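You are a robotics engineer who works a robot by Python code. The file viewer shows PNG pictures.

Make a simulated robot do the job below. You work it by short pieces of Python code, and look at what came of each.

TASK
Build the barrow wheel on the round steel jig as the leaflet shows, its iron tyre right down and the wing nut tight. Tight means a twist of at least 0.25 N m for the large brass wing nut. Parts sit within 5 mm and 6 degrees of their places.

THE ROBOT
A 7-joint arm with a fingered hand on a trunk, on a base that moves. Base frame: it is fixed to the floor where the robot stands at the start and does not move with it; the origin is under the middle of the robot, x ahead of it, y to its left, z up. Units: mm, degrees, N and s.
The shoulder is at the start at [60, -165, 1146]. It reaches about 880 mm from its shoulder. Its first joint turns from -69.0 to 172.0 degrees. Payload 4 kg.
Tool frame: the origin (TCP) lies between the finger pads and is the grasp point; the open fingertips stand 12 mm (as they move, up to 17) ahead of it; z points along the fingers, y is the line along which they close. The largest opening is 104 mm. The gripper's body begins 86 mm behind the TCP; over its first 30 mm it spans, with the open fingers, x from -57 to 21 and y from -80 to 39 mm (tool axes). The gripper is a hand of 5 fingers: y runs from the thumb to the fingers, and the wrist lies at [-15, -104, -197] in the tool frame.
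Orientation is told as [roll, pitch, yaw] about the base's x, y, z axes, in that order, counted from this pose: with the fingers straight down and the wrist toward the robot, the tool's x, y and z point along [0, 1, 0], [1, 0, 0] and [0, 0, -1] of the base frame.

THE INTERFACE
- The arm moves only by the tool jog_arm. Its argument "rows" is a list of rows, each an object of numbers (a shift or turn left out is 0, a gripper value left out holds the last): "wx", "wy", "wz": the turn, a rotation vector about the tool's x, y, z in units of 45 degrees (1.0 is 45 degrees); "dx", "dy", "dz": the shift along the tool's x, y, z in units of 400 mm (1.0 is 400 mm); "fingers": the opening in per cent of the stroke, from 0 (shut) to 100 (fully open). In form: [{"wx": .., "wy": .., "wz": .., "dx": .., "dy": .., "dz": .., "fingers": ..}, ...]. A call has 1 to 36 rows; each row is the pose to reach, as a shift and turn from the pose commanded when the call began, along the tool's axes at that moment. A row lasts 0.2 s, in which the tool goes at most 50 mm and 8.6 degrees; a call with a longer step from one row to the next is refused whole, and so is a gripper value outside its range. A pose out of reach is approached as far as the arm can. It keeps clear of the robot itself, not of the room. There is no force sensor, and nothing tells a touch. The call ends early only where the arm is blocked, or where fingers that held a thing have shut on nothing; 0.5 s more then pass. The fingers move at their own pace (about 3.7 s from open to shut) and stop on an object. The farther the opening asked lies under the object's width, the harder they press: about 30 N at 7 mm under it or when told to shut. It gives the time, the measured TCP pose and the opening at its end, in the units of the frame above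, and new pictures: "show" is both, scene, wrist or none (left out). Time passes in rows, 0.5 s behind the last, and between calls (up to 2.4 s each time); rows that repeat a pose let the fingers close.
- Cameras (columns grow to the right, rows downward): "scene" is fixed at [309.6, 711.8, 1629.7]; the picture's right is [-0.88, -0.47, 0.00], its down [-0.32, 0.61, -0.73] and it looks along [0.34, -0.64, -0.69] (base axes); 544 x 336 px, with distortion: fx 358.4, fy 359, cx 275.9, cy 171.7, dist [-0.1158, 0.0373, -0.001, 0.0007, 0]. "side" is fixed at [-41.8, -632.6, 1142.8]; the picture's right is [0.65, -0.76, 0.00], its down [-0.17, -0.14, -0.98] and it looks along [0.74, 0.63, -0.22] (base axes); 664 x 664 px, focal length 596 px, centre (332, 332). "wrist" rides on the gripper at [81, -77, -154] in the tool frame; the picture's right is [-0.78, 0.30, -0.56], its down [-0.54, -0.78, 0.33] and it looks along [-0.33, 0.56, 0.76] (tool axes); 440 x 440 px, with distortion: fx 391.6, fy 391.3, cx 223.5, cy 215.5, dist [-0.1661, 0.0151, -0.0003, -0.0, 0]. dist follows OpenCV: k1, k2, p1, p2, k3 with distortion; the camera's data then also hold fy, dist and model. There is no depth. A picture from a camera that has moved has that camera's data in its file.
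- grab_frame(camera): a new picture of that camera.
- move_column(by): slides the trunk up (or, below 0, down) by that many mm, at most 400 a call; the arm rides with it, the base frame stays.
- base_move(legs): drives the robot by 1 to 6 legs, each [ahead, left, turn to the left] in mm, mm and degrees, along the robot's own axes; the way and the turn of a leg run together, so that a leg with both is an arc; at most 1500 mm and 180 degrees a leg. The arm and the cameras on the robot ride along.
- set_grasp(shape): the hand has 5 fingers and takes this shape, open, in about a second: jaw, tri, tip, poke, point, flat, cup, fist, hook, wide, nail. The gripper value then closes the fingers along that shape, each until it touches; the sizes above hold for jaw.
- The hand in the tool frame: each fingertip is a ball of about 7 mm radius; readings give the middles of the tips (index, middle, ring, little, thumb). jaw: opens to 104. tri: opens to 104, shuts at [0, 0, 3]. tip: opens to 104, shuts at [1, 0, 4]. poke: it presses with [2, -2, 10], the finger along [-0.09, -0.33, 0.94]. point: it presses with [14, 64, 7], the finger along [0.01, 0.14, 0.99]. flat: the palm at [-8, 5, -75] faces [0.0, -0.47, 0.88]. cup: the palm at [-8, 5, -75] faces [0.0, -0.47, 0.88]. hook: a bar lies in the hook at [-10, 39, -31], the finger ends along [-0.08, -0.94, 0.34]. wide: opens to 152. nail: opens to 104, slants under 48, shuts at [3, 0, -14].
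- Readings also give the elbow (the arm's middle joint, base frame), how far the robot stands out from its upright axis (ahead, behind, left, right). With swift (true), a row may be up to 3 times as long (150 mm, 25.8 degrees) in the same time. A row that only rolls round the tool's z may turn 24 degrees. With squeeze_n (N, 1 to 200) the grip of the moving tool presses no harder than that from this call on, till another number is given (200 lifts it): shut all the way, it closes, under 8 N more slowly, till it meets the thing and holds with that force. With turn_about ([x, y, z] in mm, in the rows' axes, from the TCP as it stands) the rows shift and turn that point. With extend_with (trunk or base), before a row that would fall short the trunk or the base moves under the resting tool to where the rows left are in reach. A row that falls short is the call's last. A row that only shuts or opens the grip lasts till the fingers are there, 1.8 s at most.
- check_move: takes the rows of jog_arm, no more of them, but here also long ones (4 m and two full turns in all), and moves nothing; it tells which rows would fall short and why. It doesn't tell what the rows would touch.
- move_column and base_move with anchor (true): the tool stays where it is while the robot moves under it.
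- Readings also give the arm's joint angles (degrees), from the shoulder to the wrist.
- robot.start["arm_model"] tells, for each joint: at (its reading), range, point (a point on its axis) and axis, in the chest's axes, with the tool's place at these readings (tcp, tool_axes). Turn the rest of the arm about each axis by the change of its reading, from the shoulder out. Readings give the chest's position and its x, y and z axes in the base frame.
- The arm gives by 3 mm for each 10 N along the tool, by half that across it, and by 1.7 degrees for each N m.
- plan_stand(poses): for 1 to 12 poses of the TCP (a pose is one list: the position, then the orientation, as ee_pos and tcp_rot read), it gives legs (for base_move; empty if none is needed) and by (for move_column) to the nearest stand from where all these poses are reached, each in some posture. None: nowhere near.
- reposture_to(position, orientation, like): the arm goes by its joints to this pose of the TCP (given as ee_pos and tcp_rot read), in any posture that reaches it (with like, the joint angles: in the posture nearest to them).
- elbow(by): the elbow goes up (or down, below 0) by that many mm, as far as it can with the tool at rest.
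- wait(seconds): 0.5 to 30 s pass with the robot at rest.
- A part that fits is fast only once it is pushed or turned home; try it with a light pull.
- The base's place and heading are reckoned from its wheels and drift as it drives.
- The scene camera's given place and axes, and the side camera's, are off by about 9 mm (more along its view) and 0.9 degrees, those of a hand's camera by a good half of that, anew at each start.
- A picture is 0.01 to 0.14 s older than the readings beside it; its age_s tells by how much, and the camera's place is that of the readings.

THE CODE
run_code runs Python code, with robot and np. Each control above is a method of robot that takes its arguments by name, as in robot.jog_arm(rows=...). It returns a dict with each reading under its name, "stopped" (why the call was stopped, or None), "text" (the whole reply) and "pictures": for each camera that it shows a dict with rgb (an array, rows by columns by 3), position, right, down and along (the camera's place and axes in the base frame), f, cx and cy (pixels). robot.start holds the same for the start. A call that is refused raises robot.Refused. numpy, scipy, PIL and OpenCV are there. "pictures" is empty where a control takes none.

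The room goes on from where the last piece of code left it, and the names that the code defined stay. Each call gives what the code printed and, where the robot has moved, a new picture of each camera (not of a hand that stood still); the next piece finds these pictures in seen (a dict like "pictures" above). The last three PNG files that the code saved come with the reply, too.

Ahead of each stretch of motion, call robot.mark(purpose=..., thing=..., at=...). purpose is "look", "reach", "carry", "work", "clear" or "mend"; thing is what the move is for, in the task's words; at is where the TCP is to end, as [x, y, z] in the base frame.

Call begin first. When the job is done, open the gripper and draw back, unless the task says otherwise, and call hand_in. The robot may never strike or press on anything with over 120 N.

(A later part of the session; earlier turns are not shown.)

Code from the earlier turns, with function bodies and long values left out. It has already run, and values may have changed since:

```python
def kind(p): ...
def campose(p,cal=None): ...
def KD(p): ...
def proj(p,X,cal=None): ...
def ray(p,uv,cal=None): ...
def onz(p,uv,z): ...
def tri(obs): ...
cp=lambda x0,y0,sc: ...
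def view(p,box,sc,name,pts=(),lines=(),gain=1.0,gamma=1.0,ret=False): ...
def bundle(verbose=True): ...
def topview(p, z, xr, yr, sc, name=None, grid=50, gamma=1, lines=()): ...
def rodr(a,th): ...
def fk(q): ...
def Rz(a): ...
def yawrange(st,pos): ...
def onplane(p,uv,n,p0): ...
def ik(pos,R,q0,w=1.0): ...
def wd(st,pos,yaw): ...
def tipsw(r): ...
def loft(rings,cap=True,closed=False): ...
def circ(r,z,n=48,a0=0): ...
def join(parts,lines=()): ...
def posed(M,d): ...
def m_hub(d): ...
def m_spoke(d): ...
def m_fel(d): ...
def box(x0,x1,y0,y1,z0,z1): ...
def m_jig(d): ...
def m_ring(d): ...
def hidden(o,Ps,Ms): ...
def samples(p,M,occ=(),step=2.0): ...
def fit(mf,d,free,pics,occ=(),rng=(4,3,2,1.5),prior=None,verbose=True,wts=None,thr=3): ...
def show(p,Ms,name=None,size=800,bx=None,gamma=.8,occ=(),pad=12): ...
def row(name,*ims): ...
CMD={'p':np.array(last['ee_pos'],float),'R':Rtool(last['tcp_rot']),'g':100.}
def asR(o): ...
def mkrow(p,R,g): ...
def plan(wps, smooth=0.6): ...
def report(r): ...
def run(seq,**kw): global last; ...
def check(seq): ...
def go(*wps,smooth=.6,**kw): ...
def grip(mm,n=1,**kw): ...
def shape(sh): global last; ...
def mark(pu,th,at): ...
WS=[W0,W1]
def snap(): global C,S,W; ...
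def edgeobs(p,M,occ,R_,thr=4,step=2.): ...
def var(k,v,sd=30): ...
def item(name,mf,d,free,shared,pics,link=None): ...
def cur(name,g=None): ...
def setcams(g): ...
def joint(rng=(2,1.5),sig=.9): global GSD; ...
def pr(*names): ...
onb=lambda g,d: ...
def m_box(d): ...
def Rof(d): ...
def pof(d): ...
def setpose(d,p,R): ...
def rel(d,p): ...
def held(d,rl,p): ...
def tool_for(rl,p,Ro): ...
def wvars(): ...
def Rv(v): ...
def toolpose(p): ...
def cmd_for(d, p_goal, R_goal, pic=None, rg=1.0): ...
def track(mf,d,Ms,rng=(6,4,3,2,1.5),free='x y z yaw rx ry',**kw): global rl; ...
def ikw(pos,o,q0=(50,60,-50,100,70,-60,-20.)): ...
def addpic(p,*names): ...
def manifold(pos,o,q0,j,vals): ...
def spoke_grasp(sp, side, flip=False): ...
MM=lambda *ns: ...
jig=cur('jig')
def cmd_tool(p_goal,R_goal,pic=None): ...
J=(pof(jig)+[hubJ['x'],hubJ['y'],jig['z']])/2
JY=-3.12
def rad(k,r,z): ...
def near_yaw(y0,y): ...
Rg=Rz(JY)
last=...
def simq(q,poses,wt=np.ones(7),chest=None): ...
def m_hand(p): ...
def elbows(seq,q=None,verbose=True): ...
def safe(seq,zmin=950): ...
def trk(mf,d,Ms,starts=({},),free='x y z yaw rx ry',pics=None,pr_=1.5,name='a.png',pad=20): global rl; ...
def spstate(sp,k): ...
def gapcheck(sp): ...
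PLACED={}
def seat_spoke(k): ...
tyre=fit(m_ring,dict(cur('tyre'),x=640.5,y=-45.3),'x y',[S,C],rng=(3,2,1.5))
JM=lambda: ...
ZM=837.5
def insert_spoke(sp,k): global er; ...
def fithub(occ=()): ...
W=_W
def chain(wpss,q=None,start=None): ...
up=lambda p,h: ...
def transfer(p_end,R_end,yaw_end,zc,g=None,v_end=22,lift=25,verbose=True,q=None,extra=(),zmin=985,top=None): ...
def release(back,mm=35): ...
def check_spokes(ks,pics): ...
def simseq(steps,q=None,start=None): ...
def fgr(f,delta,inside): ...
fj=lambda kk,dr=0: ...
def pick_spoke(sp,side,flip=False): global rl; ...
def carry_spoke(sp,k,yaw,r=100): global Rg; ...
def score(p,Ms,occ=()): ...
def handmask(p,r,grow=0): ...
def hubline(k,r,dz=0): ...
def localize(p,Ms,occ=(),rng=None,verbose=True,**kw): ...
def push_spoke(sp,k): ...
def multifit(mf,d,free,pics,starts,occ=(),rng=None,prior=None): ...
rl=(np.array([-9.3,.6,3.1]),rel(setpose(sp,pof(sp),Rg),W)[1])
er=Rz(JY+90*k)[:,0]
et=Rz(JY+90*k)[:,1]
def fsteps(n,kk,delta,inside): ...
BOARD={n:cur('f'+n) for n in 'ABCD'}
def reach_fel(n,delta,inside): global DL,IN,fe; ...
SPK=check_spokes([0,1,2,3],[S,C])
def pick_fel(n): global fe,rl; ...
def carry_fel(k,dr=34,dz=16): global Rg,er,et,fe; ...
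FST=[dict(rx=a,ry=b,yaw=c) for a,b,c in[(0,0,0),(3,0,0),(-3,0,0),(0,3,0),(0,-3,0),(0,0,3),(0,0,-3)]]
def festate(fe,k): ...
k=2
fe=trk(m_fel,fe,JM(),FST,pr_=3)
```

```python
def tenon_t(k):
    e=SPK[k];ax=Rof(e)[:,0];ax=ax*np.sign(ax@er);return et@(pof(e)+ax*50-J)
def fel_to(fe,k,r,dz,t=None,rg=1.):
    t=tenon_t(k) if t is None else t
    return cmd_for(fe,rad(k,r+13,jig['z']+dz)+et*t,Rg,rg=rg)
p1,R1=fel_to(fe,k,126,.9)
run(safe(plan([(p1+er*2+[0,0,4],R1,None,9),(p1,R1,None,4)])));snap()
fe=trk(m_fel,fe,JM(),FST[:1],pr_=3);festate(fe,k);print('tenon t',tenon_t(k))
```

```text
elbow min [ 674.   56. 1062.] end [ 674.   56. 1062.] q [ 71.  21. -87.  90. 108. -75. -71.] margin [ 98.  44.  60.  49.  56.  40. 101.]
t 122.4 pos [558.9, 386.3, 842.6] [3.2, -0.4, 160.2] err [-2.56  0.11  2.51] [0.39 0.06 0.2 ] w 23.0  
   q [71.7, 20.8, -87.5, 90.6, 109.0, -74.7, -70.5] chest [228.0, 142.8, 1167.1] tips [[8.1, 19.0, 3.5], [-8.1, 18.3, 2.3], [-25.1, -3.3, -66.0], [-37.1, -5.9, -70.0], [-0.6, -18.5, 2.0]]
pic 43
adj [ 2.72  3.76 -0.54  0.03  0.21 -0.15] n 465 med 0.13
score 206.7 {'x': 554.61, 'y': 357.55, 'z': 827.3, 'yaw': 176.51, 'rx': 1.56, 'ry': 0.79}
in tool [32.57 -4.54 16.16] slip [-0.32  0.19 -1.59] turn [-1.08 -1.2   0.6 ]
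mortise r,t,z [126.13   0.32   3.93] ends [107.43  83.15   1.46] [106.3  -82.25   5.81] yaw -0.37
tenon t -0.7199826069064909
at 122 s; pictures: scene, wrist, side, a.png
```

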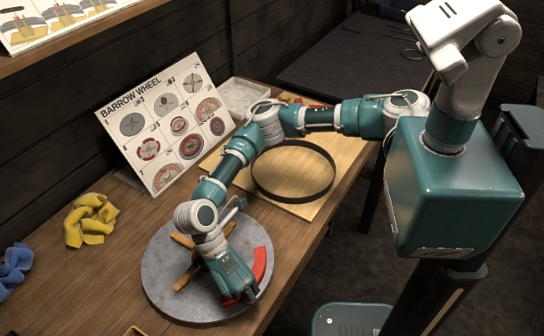

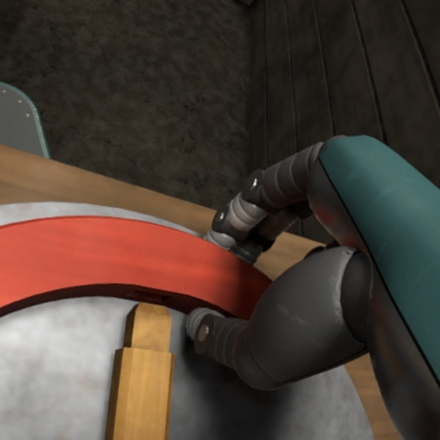

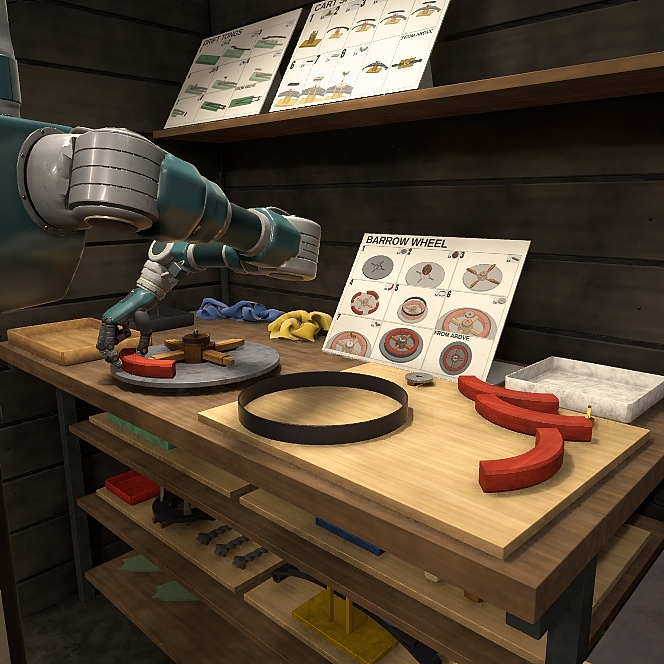

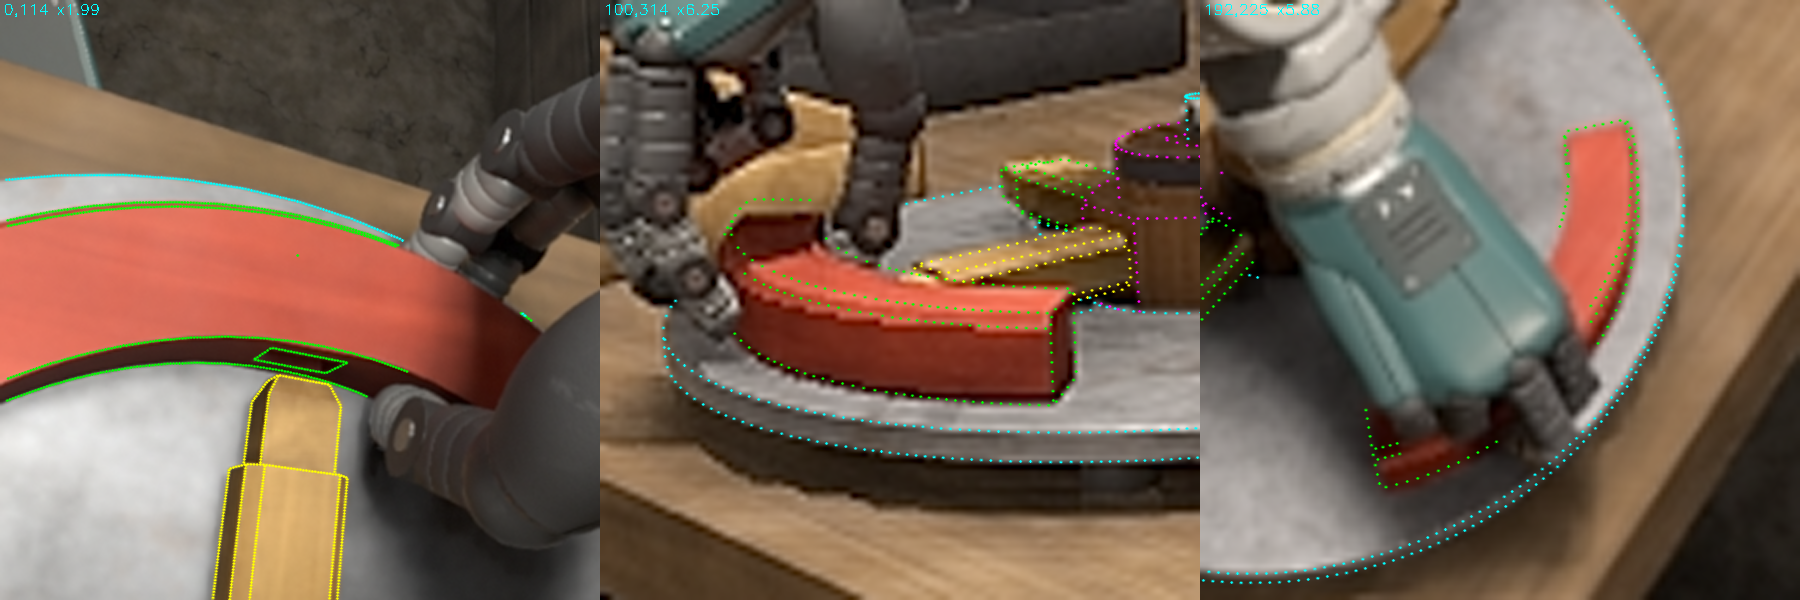

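```python
rl_b=rl;rl=rel(dict(fe,z=fe['z']-2.2,rx=0,ry=0),W)
fe=trk(m_fel,fe,JM(),[{},dict(z=-1),dict(rx=-1),dict(y=1),dict(x=-1)],pr_=3,name='b.png');m=festate(fe,k)
p1,R1=fel_to(fe,k,124,0,rg=.5)
run(safe(plan([(p1,R1,None,2.5),(p1-er*8,R1,None,3)])));snap()
fe=trk(m_fel,fe,JM(),[{},dict(z=-1),dict(z=1)],pr_=3);festate(fe,k);
```

```text
adj [ 2.72  3.76 -0.54  0.03  0.21 -0.15] n 465 med 0.13
score 204.9 {'x': 554.61, 'y': 357.56, 'z': 827.3, 'yaw': 176.5, 'rx': 1.56, 'ry': 0.79}
in tool [32.56 -4.53 16.16] slip [ 0.12  0.02 -2.19] turn [-1.27 -1.2  -0.07]
mortise r,t,z [126.13   0.32   3.93] ends [107.44  83.14   1.45] [106.29 -82.26   5.81] yaw -0.38
elbow min [ 672.   60. 1065.] end [ 673.   61. 1066.] q [ 72.  21. -88.  88. 109. -76. -73.] margin [98. 44. 59. 54. 55. 39. 99.]
t 124.1 pos [570.0, 386.9, 841.8] [4.1, 0.0, 160.3] err [-1.42  0.1   6.24] [0.19 0.39 0.1 ] w 23.5  
   q [71.9, 20.0, -87.2, 87.7, 109.5, -76.5, -72.0] chest [227.7, 142.2, 1166.7] tips [[8.1, 19.0, 3.5], [-8.1, 18.3, 2.3], [-25.1, -3.3, -66.0], [-37.1, -5.9, -70.0], [-0.6, -18.5, 2.0]]
pic 44
adj [ 4.11  4.18 -1.23 -0.07  0.11  0.18] n 505 med 0.13
score 212.8 {'x': 564.27, 'y': 358.83, 'z': 826.33, 'yaw': 176.82, 'rx': 0.76, 'ry': 0.62}
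in tool [32.4  -3.87 16.6 ] slip [-0.16  0.67  0.44] turn [0.05 0.01 0.06]
mortise r,t,z [116.55  -1.55   3.  ] ends [97.38 81.19  1.74] [ 97.19 -84.26   3.82] yaw -0.06
at 124 s; pictures: scene, wrist, side, b.png, a.png
```

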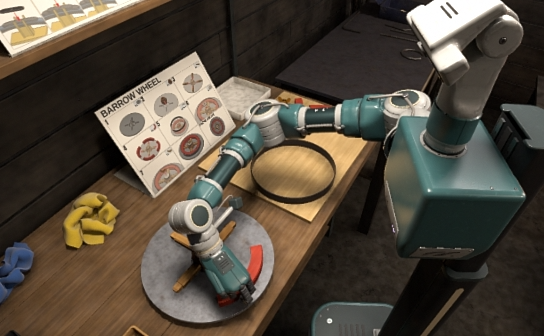

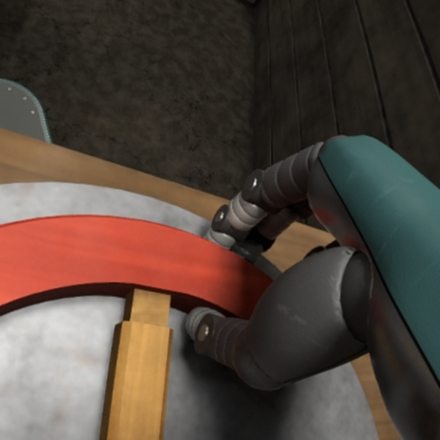

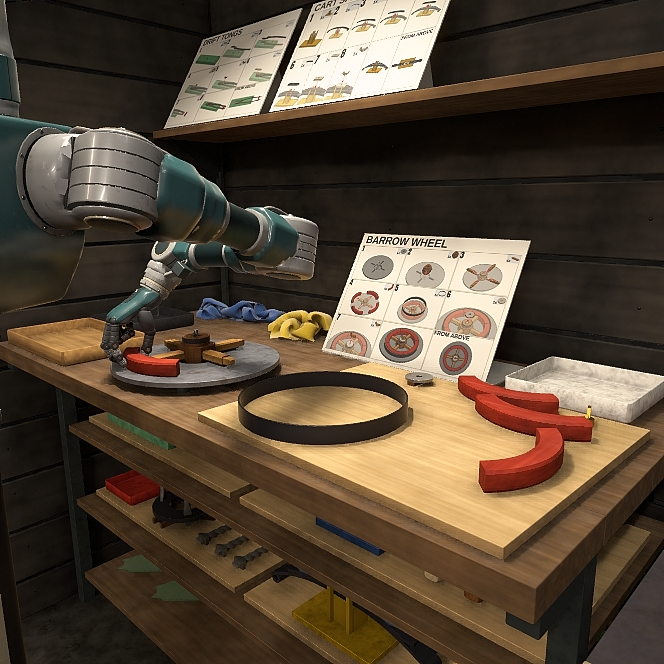

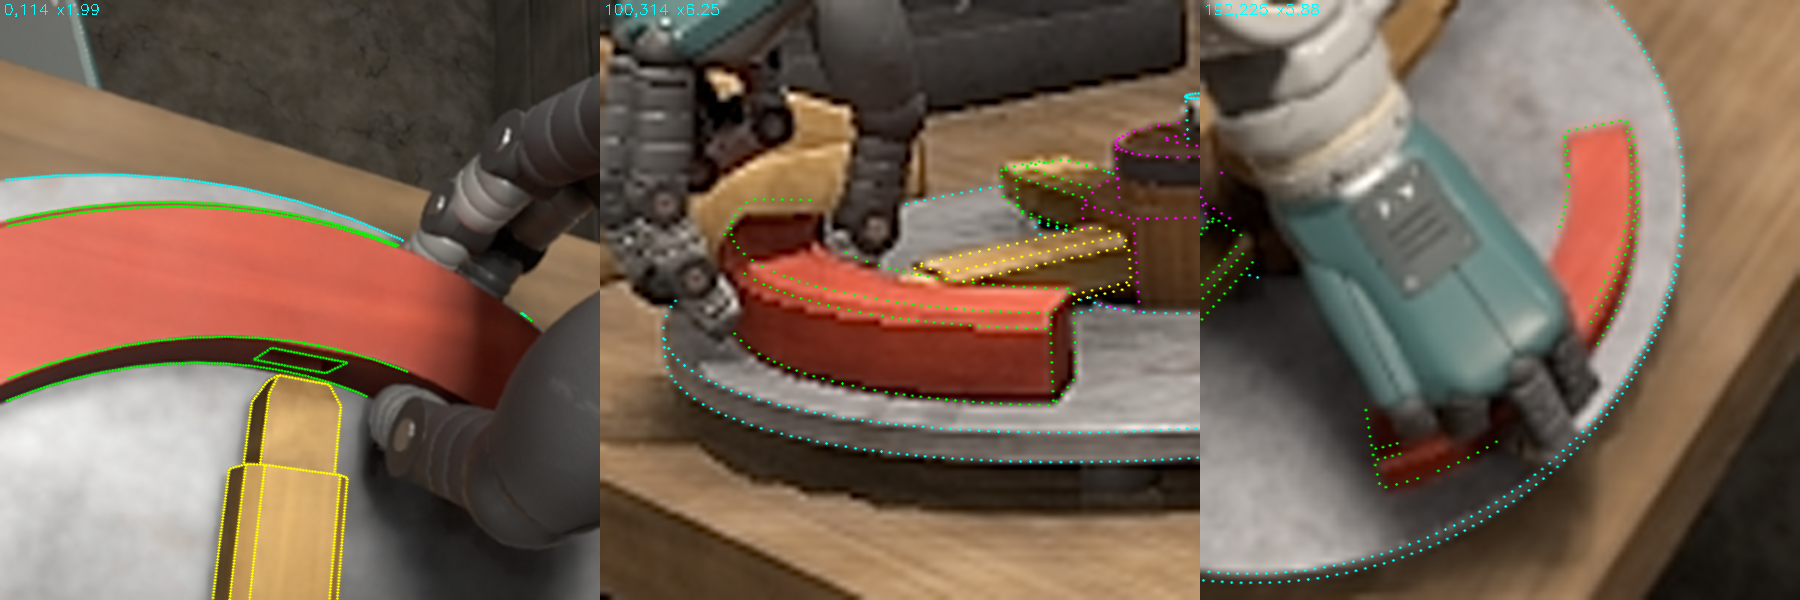

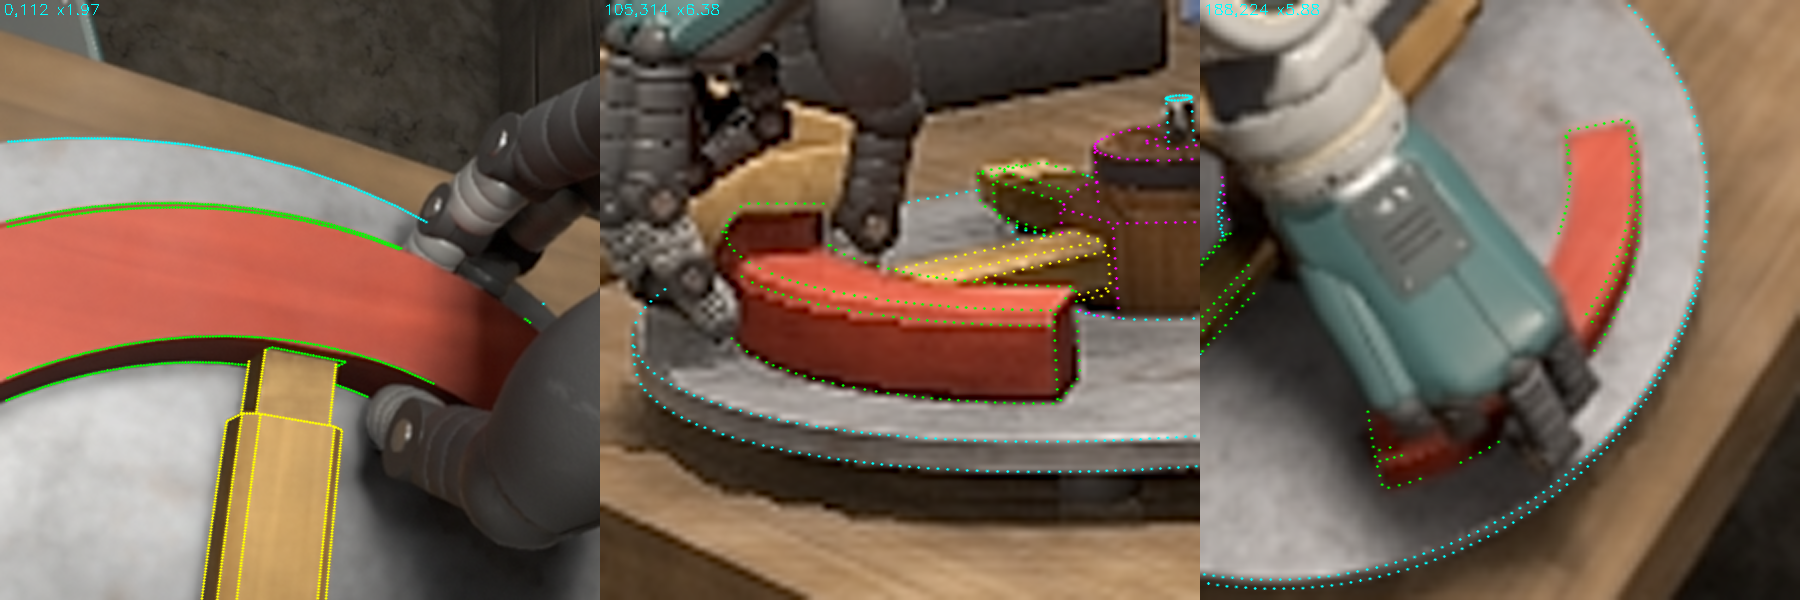

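```python
for n in(43,44):
    p=WS[n];e=dict(held(fe,rl,p),z=jig['z'],rx=0,ry=0);e['x']-=1.2
    e=fit(m_fel,e,'x y yaw ri ro H ch cw mw',[p,p['S'],p['C']],occ=JM(),rng=(4,3,2,1.5,1.5),prior=dict(ri=.3,ch=.3,cw=.3));festate(e,k)
FD={q:e[q] for q in('ri','ro','H','ch','cw')};fe=e;rl=rel(fe,W)
for f in BOARD.values(): f.update(FD)
m=festate(fe,k)
R1=Rv([-.9,0,0])@CMD['R'];p1=CMD['p']+[0,0,4.5]
mark('work','felloe',p1-er*15)
run(safe(plan([(p1-er*2,R1,None,4),(p1-er*(m[0]-101+4),R1,None,4)])));snap()
fe=trk(m_fel,fe,JM(),[{},dict(x=-2),dict(yaw=2),dict(yaw=-2)],pr_=3);festate(fe,k);
```

```text
{'x': 553.79, 'y': 357.32, 'yaw': 176.77, 'ri': 101.31, 'ro': 129.33, 'H': 28.49, 'ch': -0.59, 'cw': -0.21, 'mw': 8.47} n 795 med 0.24
mortise r,t,z [126.94   0.54   0.  ] ends [107.82  83.3    0.  ] [107.52 -82.16   0.  ] yaw -0.11
{'x': 564.02, 'y': 358.81, 'yaw': 176.83, 'ri': 101.67, 'ro': 129.62, 'H': 28.44, 'ch': -0.48, 'cw': -0.2, 'mw': 8.62} n 785 med 0.23
mortise r,t,z [116.8   -1.52   0.  ] ends [97.61 81.23  0.  ] [ 97.46 -84.23   0.  ] yaw -0.05
mortise r,t,z [116.8   -1.52   0.  ] ends [97.61 81.23  0.  ] [ 97.46 -84.23   0.  ] yaw -0.05
elbow min [ 672.   61. 1065.] end [ 673.   63. 1070.] q [ 72.  20. -87.  84. 110. -79. -75.] margin [98. 43. 60. 57. 54. 36. 97.]
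t 126.0 pos [588.2, 387.7, 842.2] [4.5, 0.1, 160.5] err [-2.99  1.98  2.14] [0.67 0.43 0.3 ] w 23.4  
   q [72.2, 19.7, -86.5, 84.1, 110.3, -78.8, -74.5] chest [227.2, 142.8, 1167.8] tips [[10.4, 19.6, 3.8], [-9.0, 20.4, 4.1], [-25.1, -3.3, -66.0], [-37.1, -5.9, -70.0], [2.4, -17.8, 2.1]]
pic 45
adj [ 2.95  3.13 -1.95  0.14 -0.01  0.16] n 548 med 0.13
score 144.8 {'x': 579.58, 'y': 360.47, 'z': 823.57, 'yaw': 175.36, 'rx': 0.49, 'ry': -0.03}
in tool [30.98 -0.76 19.65] slip [-1.29  2.89 -0.1 ] turn [-0.52 -0.89  1.62]
mortise r,t,z [101.36  -3.69   0.39] ends [84.3  79.53 -0.32] [ 79.9  -85.87   1.09] yaw -1.52
at 126 s; pictures: scene, wrist, side, a.png
```

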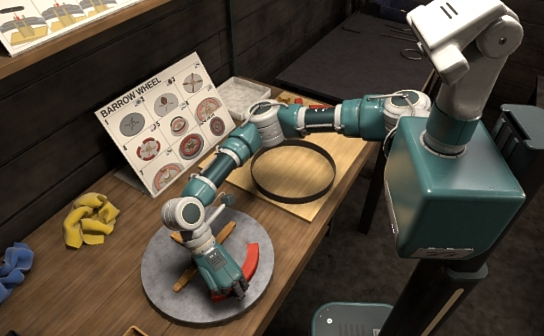

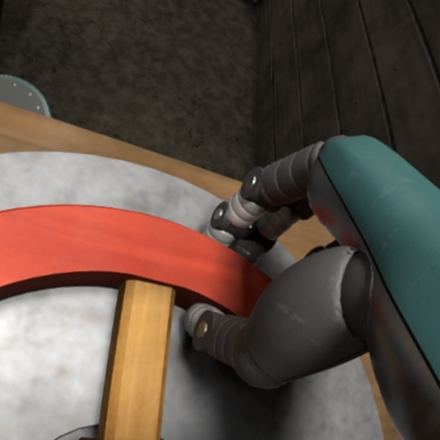

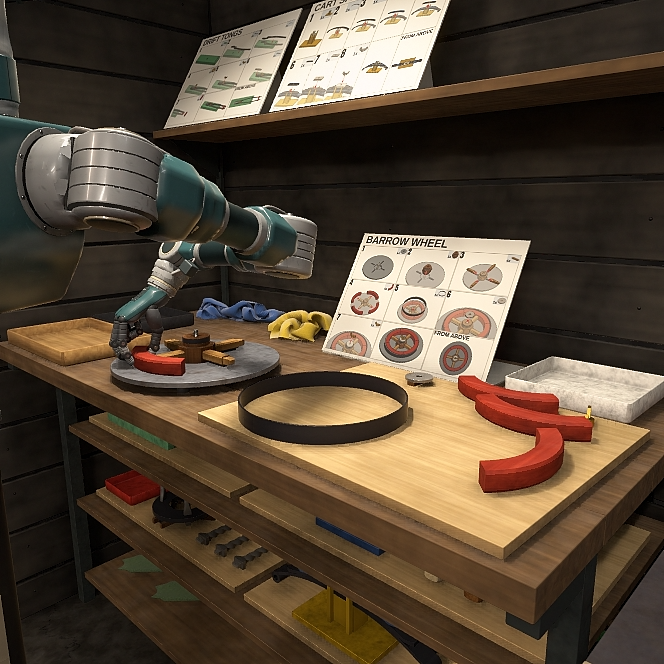

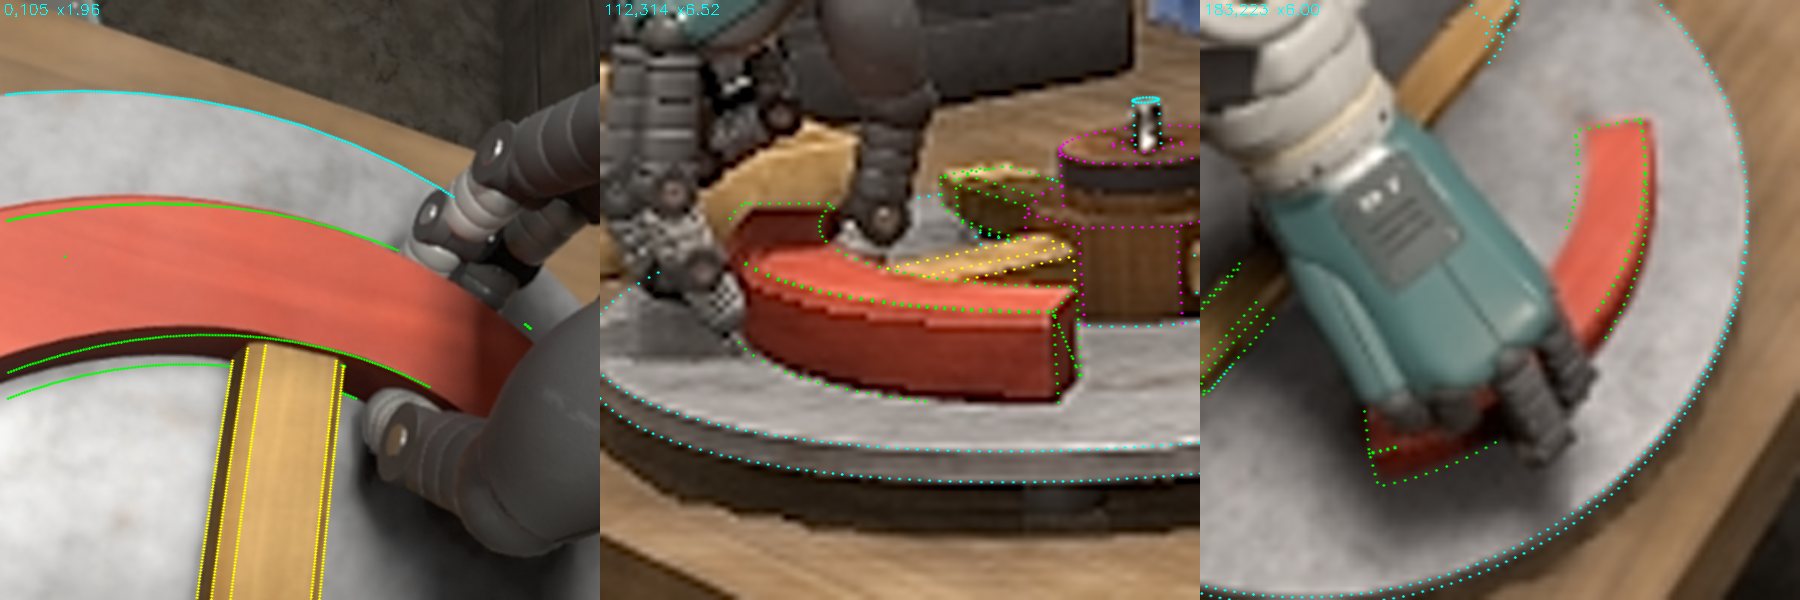

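```python
FD=dict(ri=101.7,ro=131.8,cw=2.2,ch=5,H=28.2,mw=8.6,mh=6.5,mz=14.1)
for f in BOARD.values(): f.update(FD)
def flatfit(fe,k,pics=None,yaws=(-4,-2,0,2),name='a.png'):
    global rl
    fe=dict(fe,**FD,z=jig['z'],rx=0,ry=0)
    fe=multifit(m_fel,fe,'x y yaw',pics or[W,S,C],[dict(yaw=a,x=er[0]*b,y=er[1]*b) for a in yaws for b in(0,2)],JM(),prior=dict(x=3,y=3));rl=rel(fe,W);festate(fe,k)
    row(name,*[show(p,[m_fel(fe)]+JM(),size=600) for p in(W,S,C)]);return fe
fe=flatfit(fe,k);e=fit(m_spoke,SPK[2],'y yaw',[W],occ=[m_fel(fe)],rng=(3,2,1.5));spstate(e,k);
```

```text
score 285.0 {'x': 578.61, 'y': 358.39, 'yaw': 173.99}
mortise r,t,z [102.23  -1.25   0.  ] ends [87.15 82.35  0.  ] [ 78.83 -82.91   0.  ] yaw -2.89
{'y': 354.32, 'yaw': 176.43} n 552 med 0.13
centre r,t,z [69.   -0.35  0.  ] inner tip [16.7   0.06  0.  ] outer tip [121.3   -0.76   0.  ]
at 126 s; pictures: a.png
```

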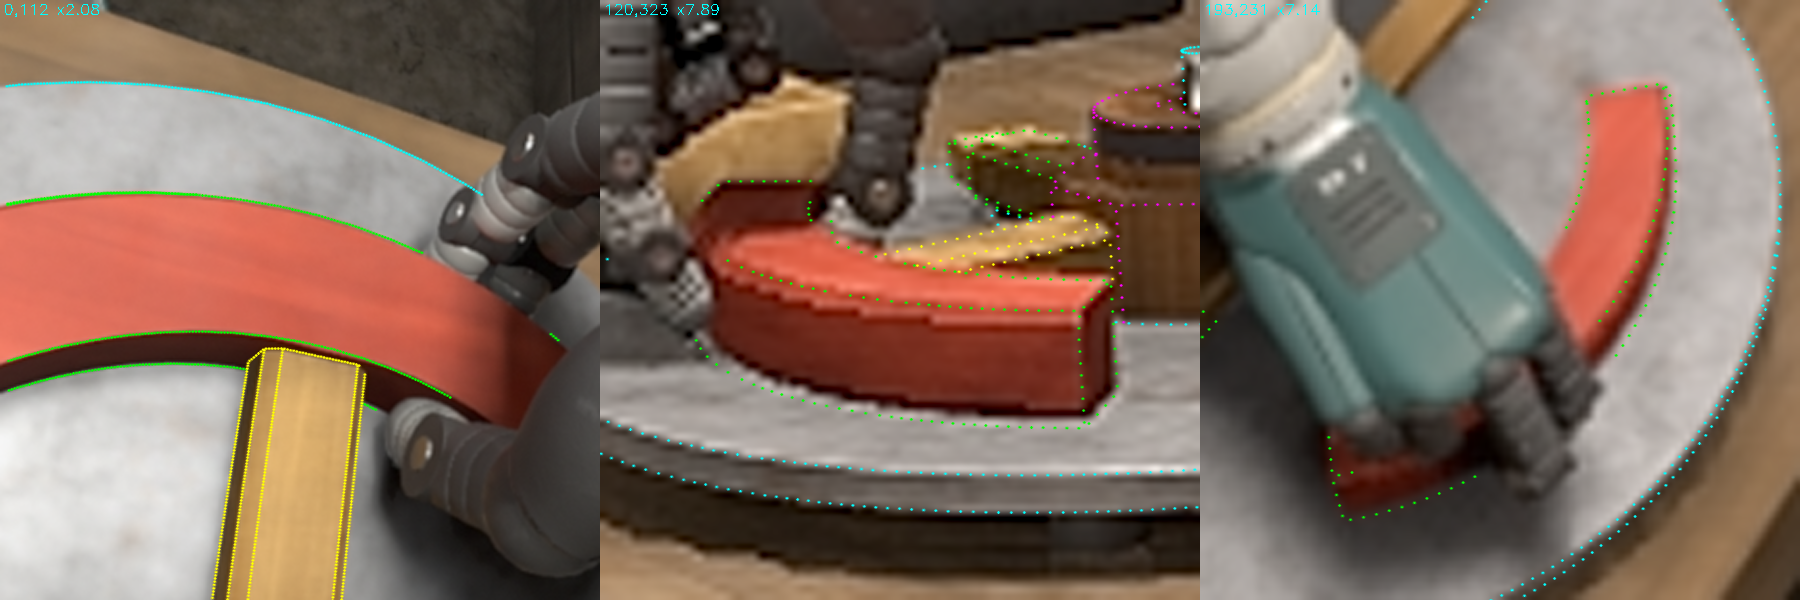

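```python
def about(piv,dR,shift=(0,0,0)):
    t=toolpose(W)[0];return CMD['p']+(piv+dR@(t-piv)-t)+shift,dR@CMD['R']
p1,R1=about(rad(k,102,ZM),Rv([-1.2,0,0])@Rz(2.0),er*1.5+[0,0,.8]+et*.6)
go((p1,R1,None,2));snap();W['adj']=WS[-2]['adj'].copy();localize(W,JM(),[m_fel(fe)]);fe=flatfit(fe,k,yaws=(0,1.5,3,4.5))
```

```text
t 127.2 pos [585.6, 386.0, 842.2] [6.1, 0.6, 161.9] err [-2.82  0.83  2.09] [ 0.19  0.47 -0.32] w 23.9  
   q [72.5, 18.5, -86.9, 83.1, 110.5, -80.5, -74.7] chest [227.8, 143.3, 1167.2] tips [[10.4, 19.6, 3.8], [-9.5, 19.4, 2.9], [-25.1, -3.3, -66.0], [-37.1, -5.9, -70.0], [2.0, -18.1, 2.6]]
pic 46
adj [ 0.84  3.42 -1.88  0.21 -0.06 -0.17] n 599 med 0.13
score 298.7 {'x': 578.51, 'y': 357.32, 'yaw': 174.87}
mortise r,t,z [102.26  -0.37   0.  ] ends [85.9  82.98  0.  ] [ 80.11 -82.38   0.  ] yaw -2.01
at 127 s; pictures: scene, wrist, side, a.png
```

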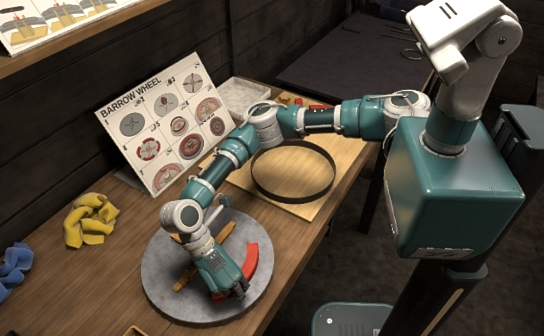

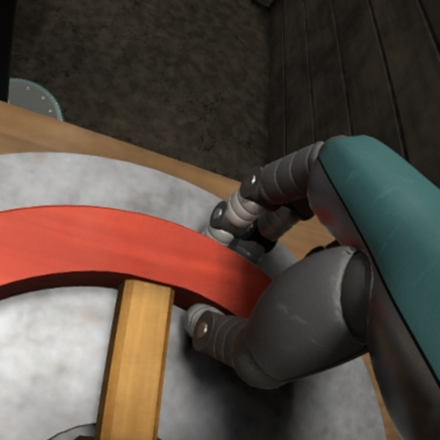

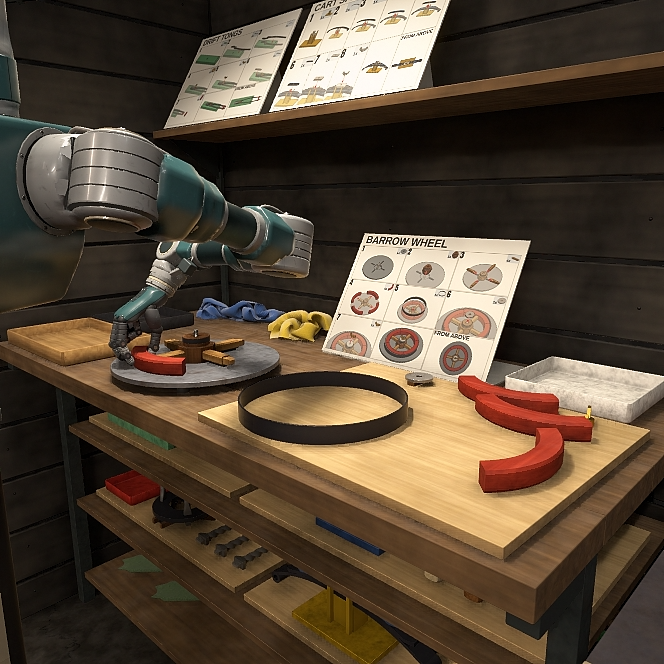

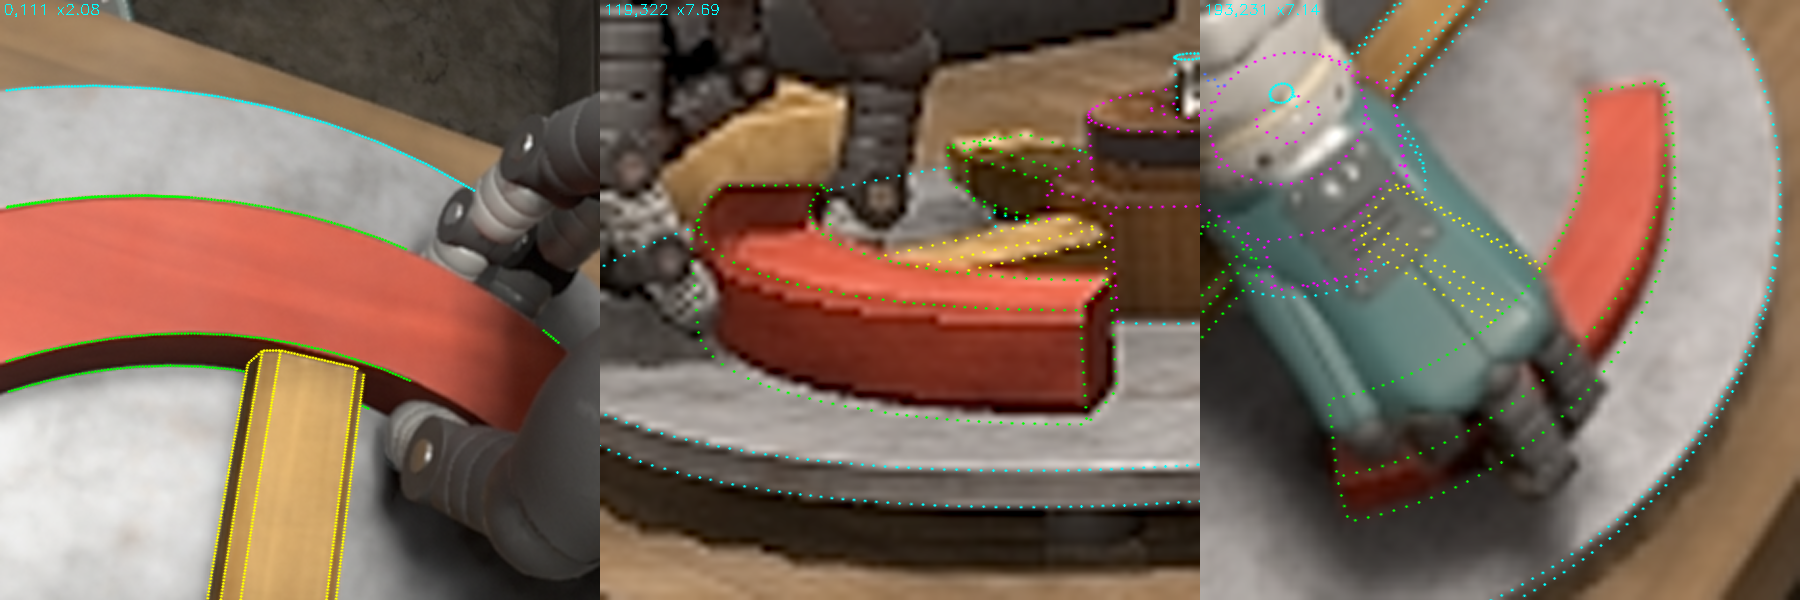

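```python
p1,R1=about(rad(k,102,ZM),Rv([3.2,0,0])@Rz(2.0),er*.7-[0,0,.8])
go((p1,R1,None,2));snap();W['adj']=WS[-2]['adj'].copy();localize(W,JM(),[m_fel(fe)]);fe=flatfit(fe,k,yaws=(0,1,2,3))
```

```text
t 128.3 pos [585.7, 385.6, 842.7] [3.0, 0.0, 164.0] err [-0.78  0.72  1.41] [ 0.11  0.21 -0.19] w 23.9  
   q [71.8, 19.9, -86.1, 85.2, 109.9, -79.6, -77.4] chest [228.3, 143.0, 1167.2] tips [[10.4, 19.6, 3.8], [-10.8, 19.8, 4.0], [-25.1, -3.3, -66.0], [-37.1, -5.9, -70.0], [0.7, -18.0, 1.7]]
pic 47
adj [ 1.58  3.46 -1.19  0.06  0.08 -0.92] n 603 med 0.13
score 281.0 {'x': 578.75, 'y': 355.83, 'yaw': 177.06}
mortise r,t,z [101.93   0.6    0.  ] ends [82.4  83.27  0.  ] [ 82.92 -82.19   0.  ] yaw 0.18
at 128 s; pictures: scene, wrist, side, a.png
```

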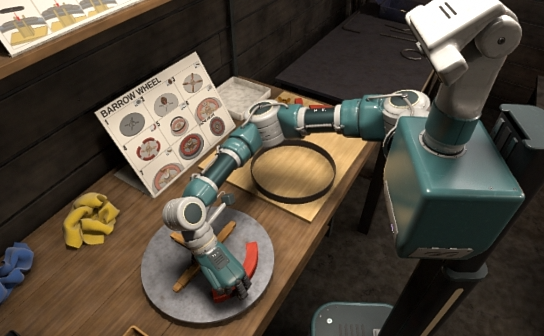

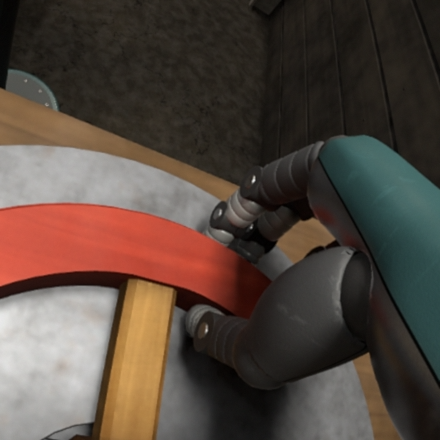

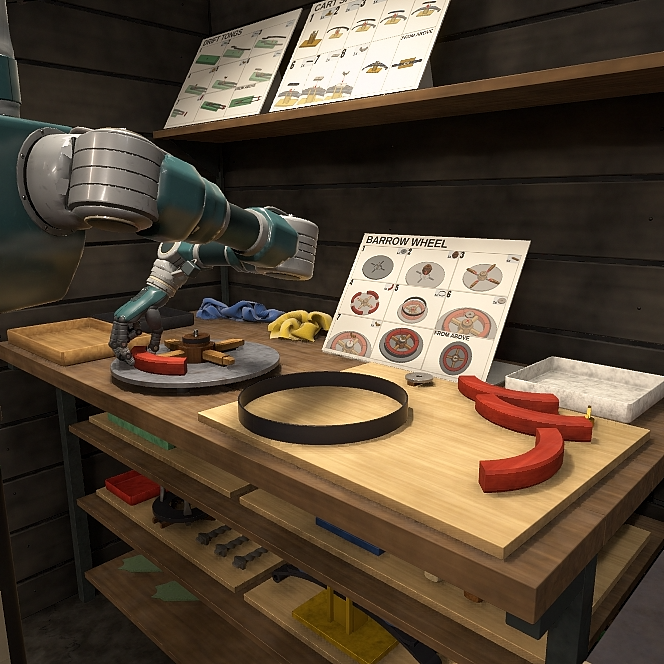

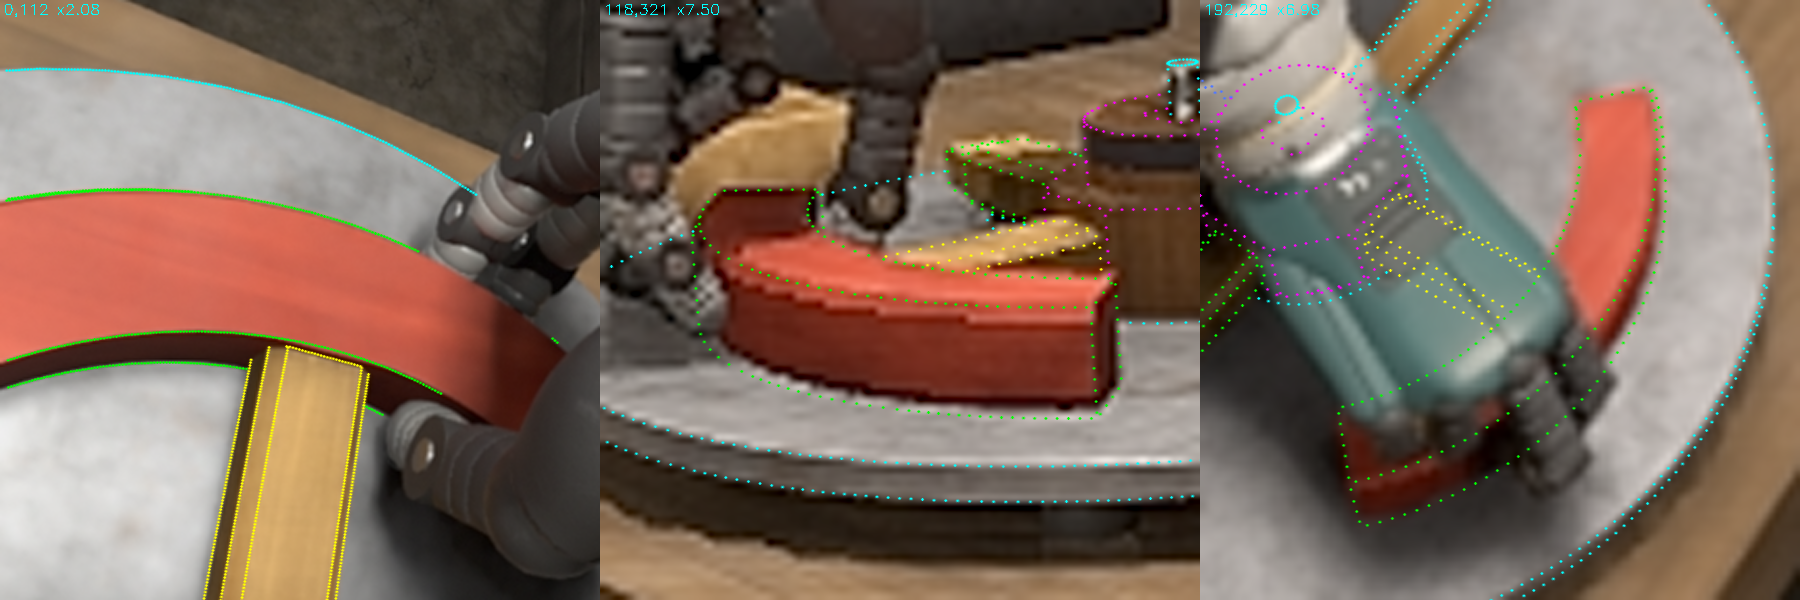

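```python
FJ={2:fe};PLACED['f2']=m_fel(fe)
mark('clear','felloe',up(CMD['p'],60));grip(44)
reach_fel('D',21,False)
def check_fels(free='x y yaw',pics=None):
    for kk in FJ:
        oc=MM('jig','hubJ')+[m for n,m in PLACED.items() if n!='f%d'%kk]
        e=multifit(m_fel,FJ[kk],free,pics or[S,C],[{},dict(yaw=2),dict(yaw=-2)],oc);festate(e,kk)
        if free=='x y yaw': FJ[kk]=e;PLACED['f%d'%kk]=m_fel(e)
check_fels();check_fels('x y z yaw rx ry')
SPK.update(check_spokes([0,1,3],[S,C]))
for kk,e in SPK.items(): PLACED['s%d'%kk]=m_spoke(e)
show(S,JM(),'b.png',size=700,bx=(105,320,285,400));
```

```text
t 129.8 pos [587.5, 386.0, 841.8] [3.1, 0.2, 164.4] err [1.02 1.12 0.51] [-0.04  0.04  0.21] w 43.4  
   q [71.9, 19.8, -86.2, 85.1, 109.7, -79.8, -77.7] chest [228.9, 143.9, 1167.6] tips [[8.4, 29.1, 4.0], [-9.0, 29.2, 4.2], [-25.2, -6.4, -56.6], [-36.1, -8.1, -64.1], [0.6, -29.8, 2.5]]
{'x': 839.57, 'y': -251.33, 'yaw': 173.7} n 253 med 0.24
path: rows 26 bow 0 f [0.33 0.67] elbow z 1069 q [ 64.  99. -96.  74. 130. -27. -38.] margin [93. 41. 51. 27. 34. 33. 94.]
elbow min [ 674.   62. 1069.] end [ 452. -301. 1192.] q [ 63. 102. -88.  77. 121. -33. -31.] margin [93. 41. 59. 27. 43. 33. 94.]
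t 135.8 pos [843.6, -290.8, 873.4] [0.2, 0.2, 15.2] err [-0.56 -0.36 -1.06] [ 0.14  0.25 -0.01] w 43.2  
   q [62.9, 102.7, -87.5, 79.2, 118.2, -33.0, -27.4] chest [228.4, 138.8, 1167.0] tips [[8.4, 29.1, 4.0], [-9.0, 29.2, 4.2], [-25.2, -6.7, -54.7], [-37.1, -7.4, -61.4], [0.6, -29.8, 2.5]]
pic 48
adj [-1.14 -3.6  -1.63 -0.01  0.19 -0.2 ] n 623 med 0.25
{'x': 841.33, 'y': -251.44, 'yaw': 174.88} n 418 med 0.23
[  0.11   1.62 -42.63]
score 107.9 {'x': 579.42, 'y': 356.1, 'yaw': 176.17}
mortise r,t,z [101.28   0.5    0.  ] ends [83.04 83.47  0.  ] [ 80.98 -81.98   0.  ] yaw -0.71
score 124.8 {'x': 578.87, 'y': 355.34, 'z': 824.18, 'yaw': 176.22, 'rx': -0.19, 'ry': -0.02}
mortise r,t,z [101.78   1.28   1.02] ends [83.47 84.22  1.3 ] [ 81.56 -81.23   0.76] yaw -0.66
0 centre r,t,z [68.78 -0.12  0.  ] inner tip [16.48 -0.28  0.  ] outer tip [121.07   0.05   0.  ]
1 centre r,t,z [69.79 -1.7   0.  ] inner tip [17.52  0.06  0.  ] outer tip [122.06  -3.47   0.  ]
3 centre r,t,z [68.38  0.26  0.  ] inner tip [16.08  0.54  0.  ] outer tip [120.68  -0.02   0.  ]
at 136 s; pictures: scene, wrist, side, a.png, b.png
```

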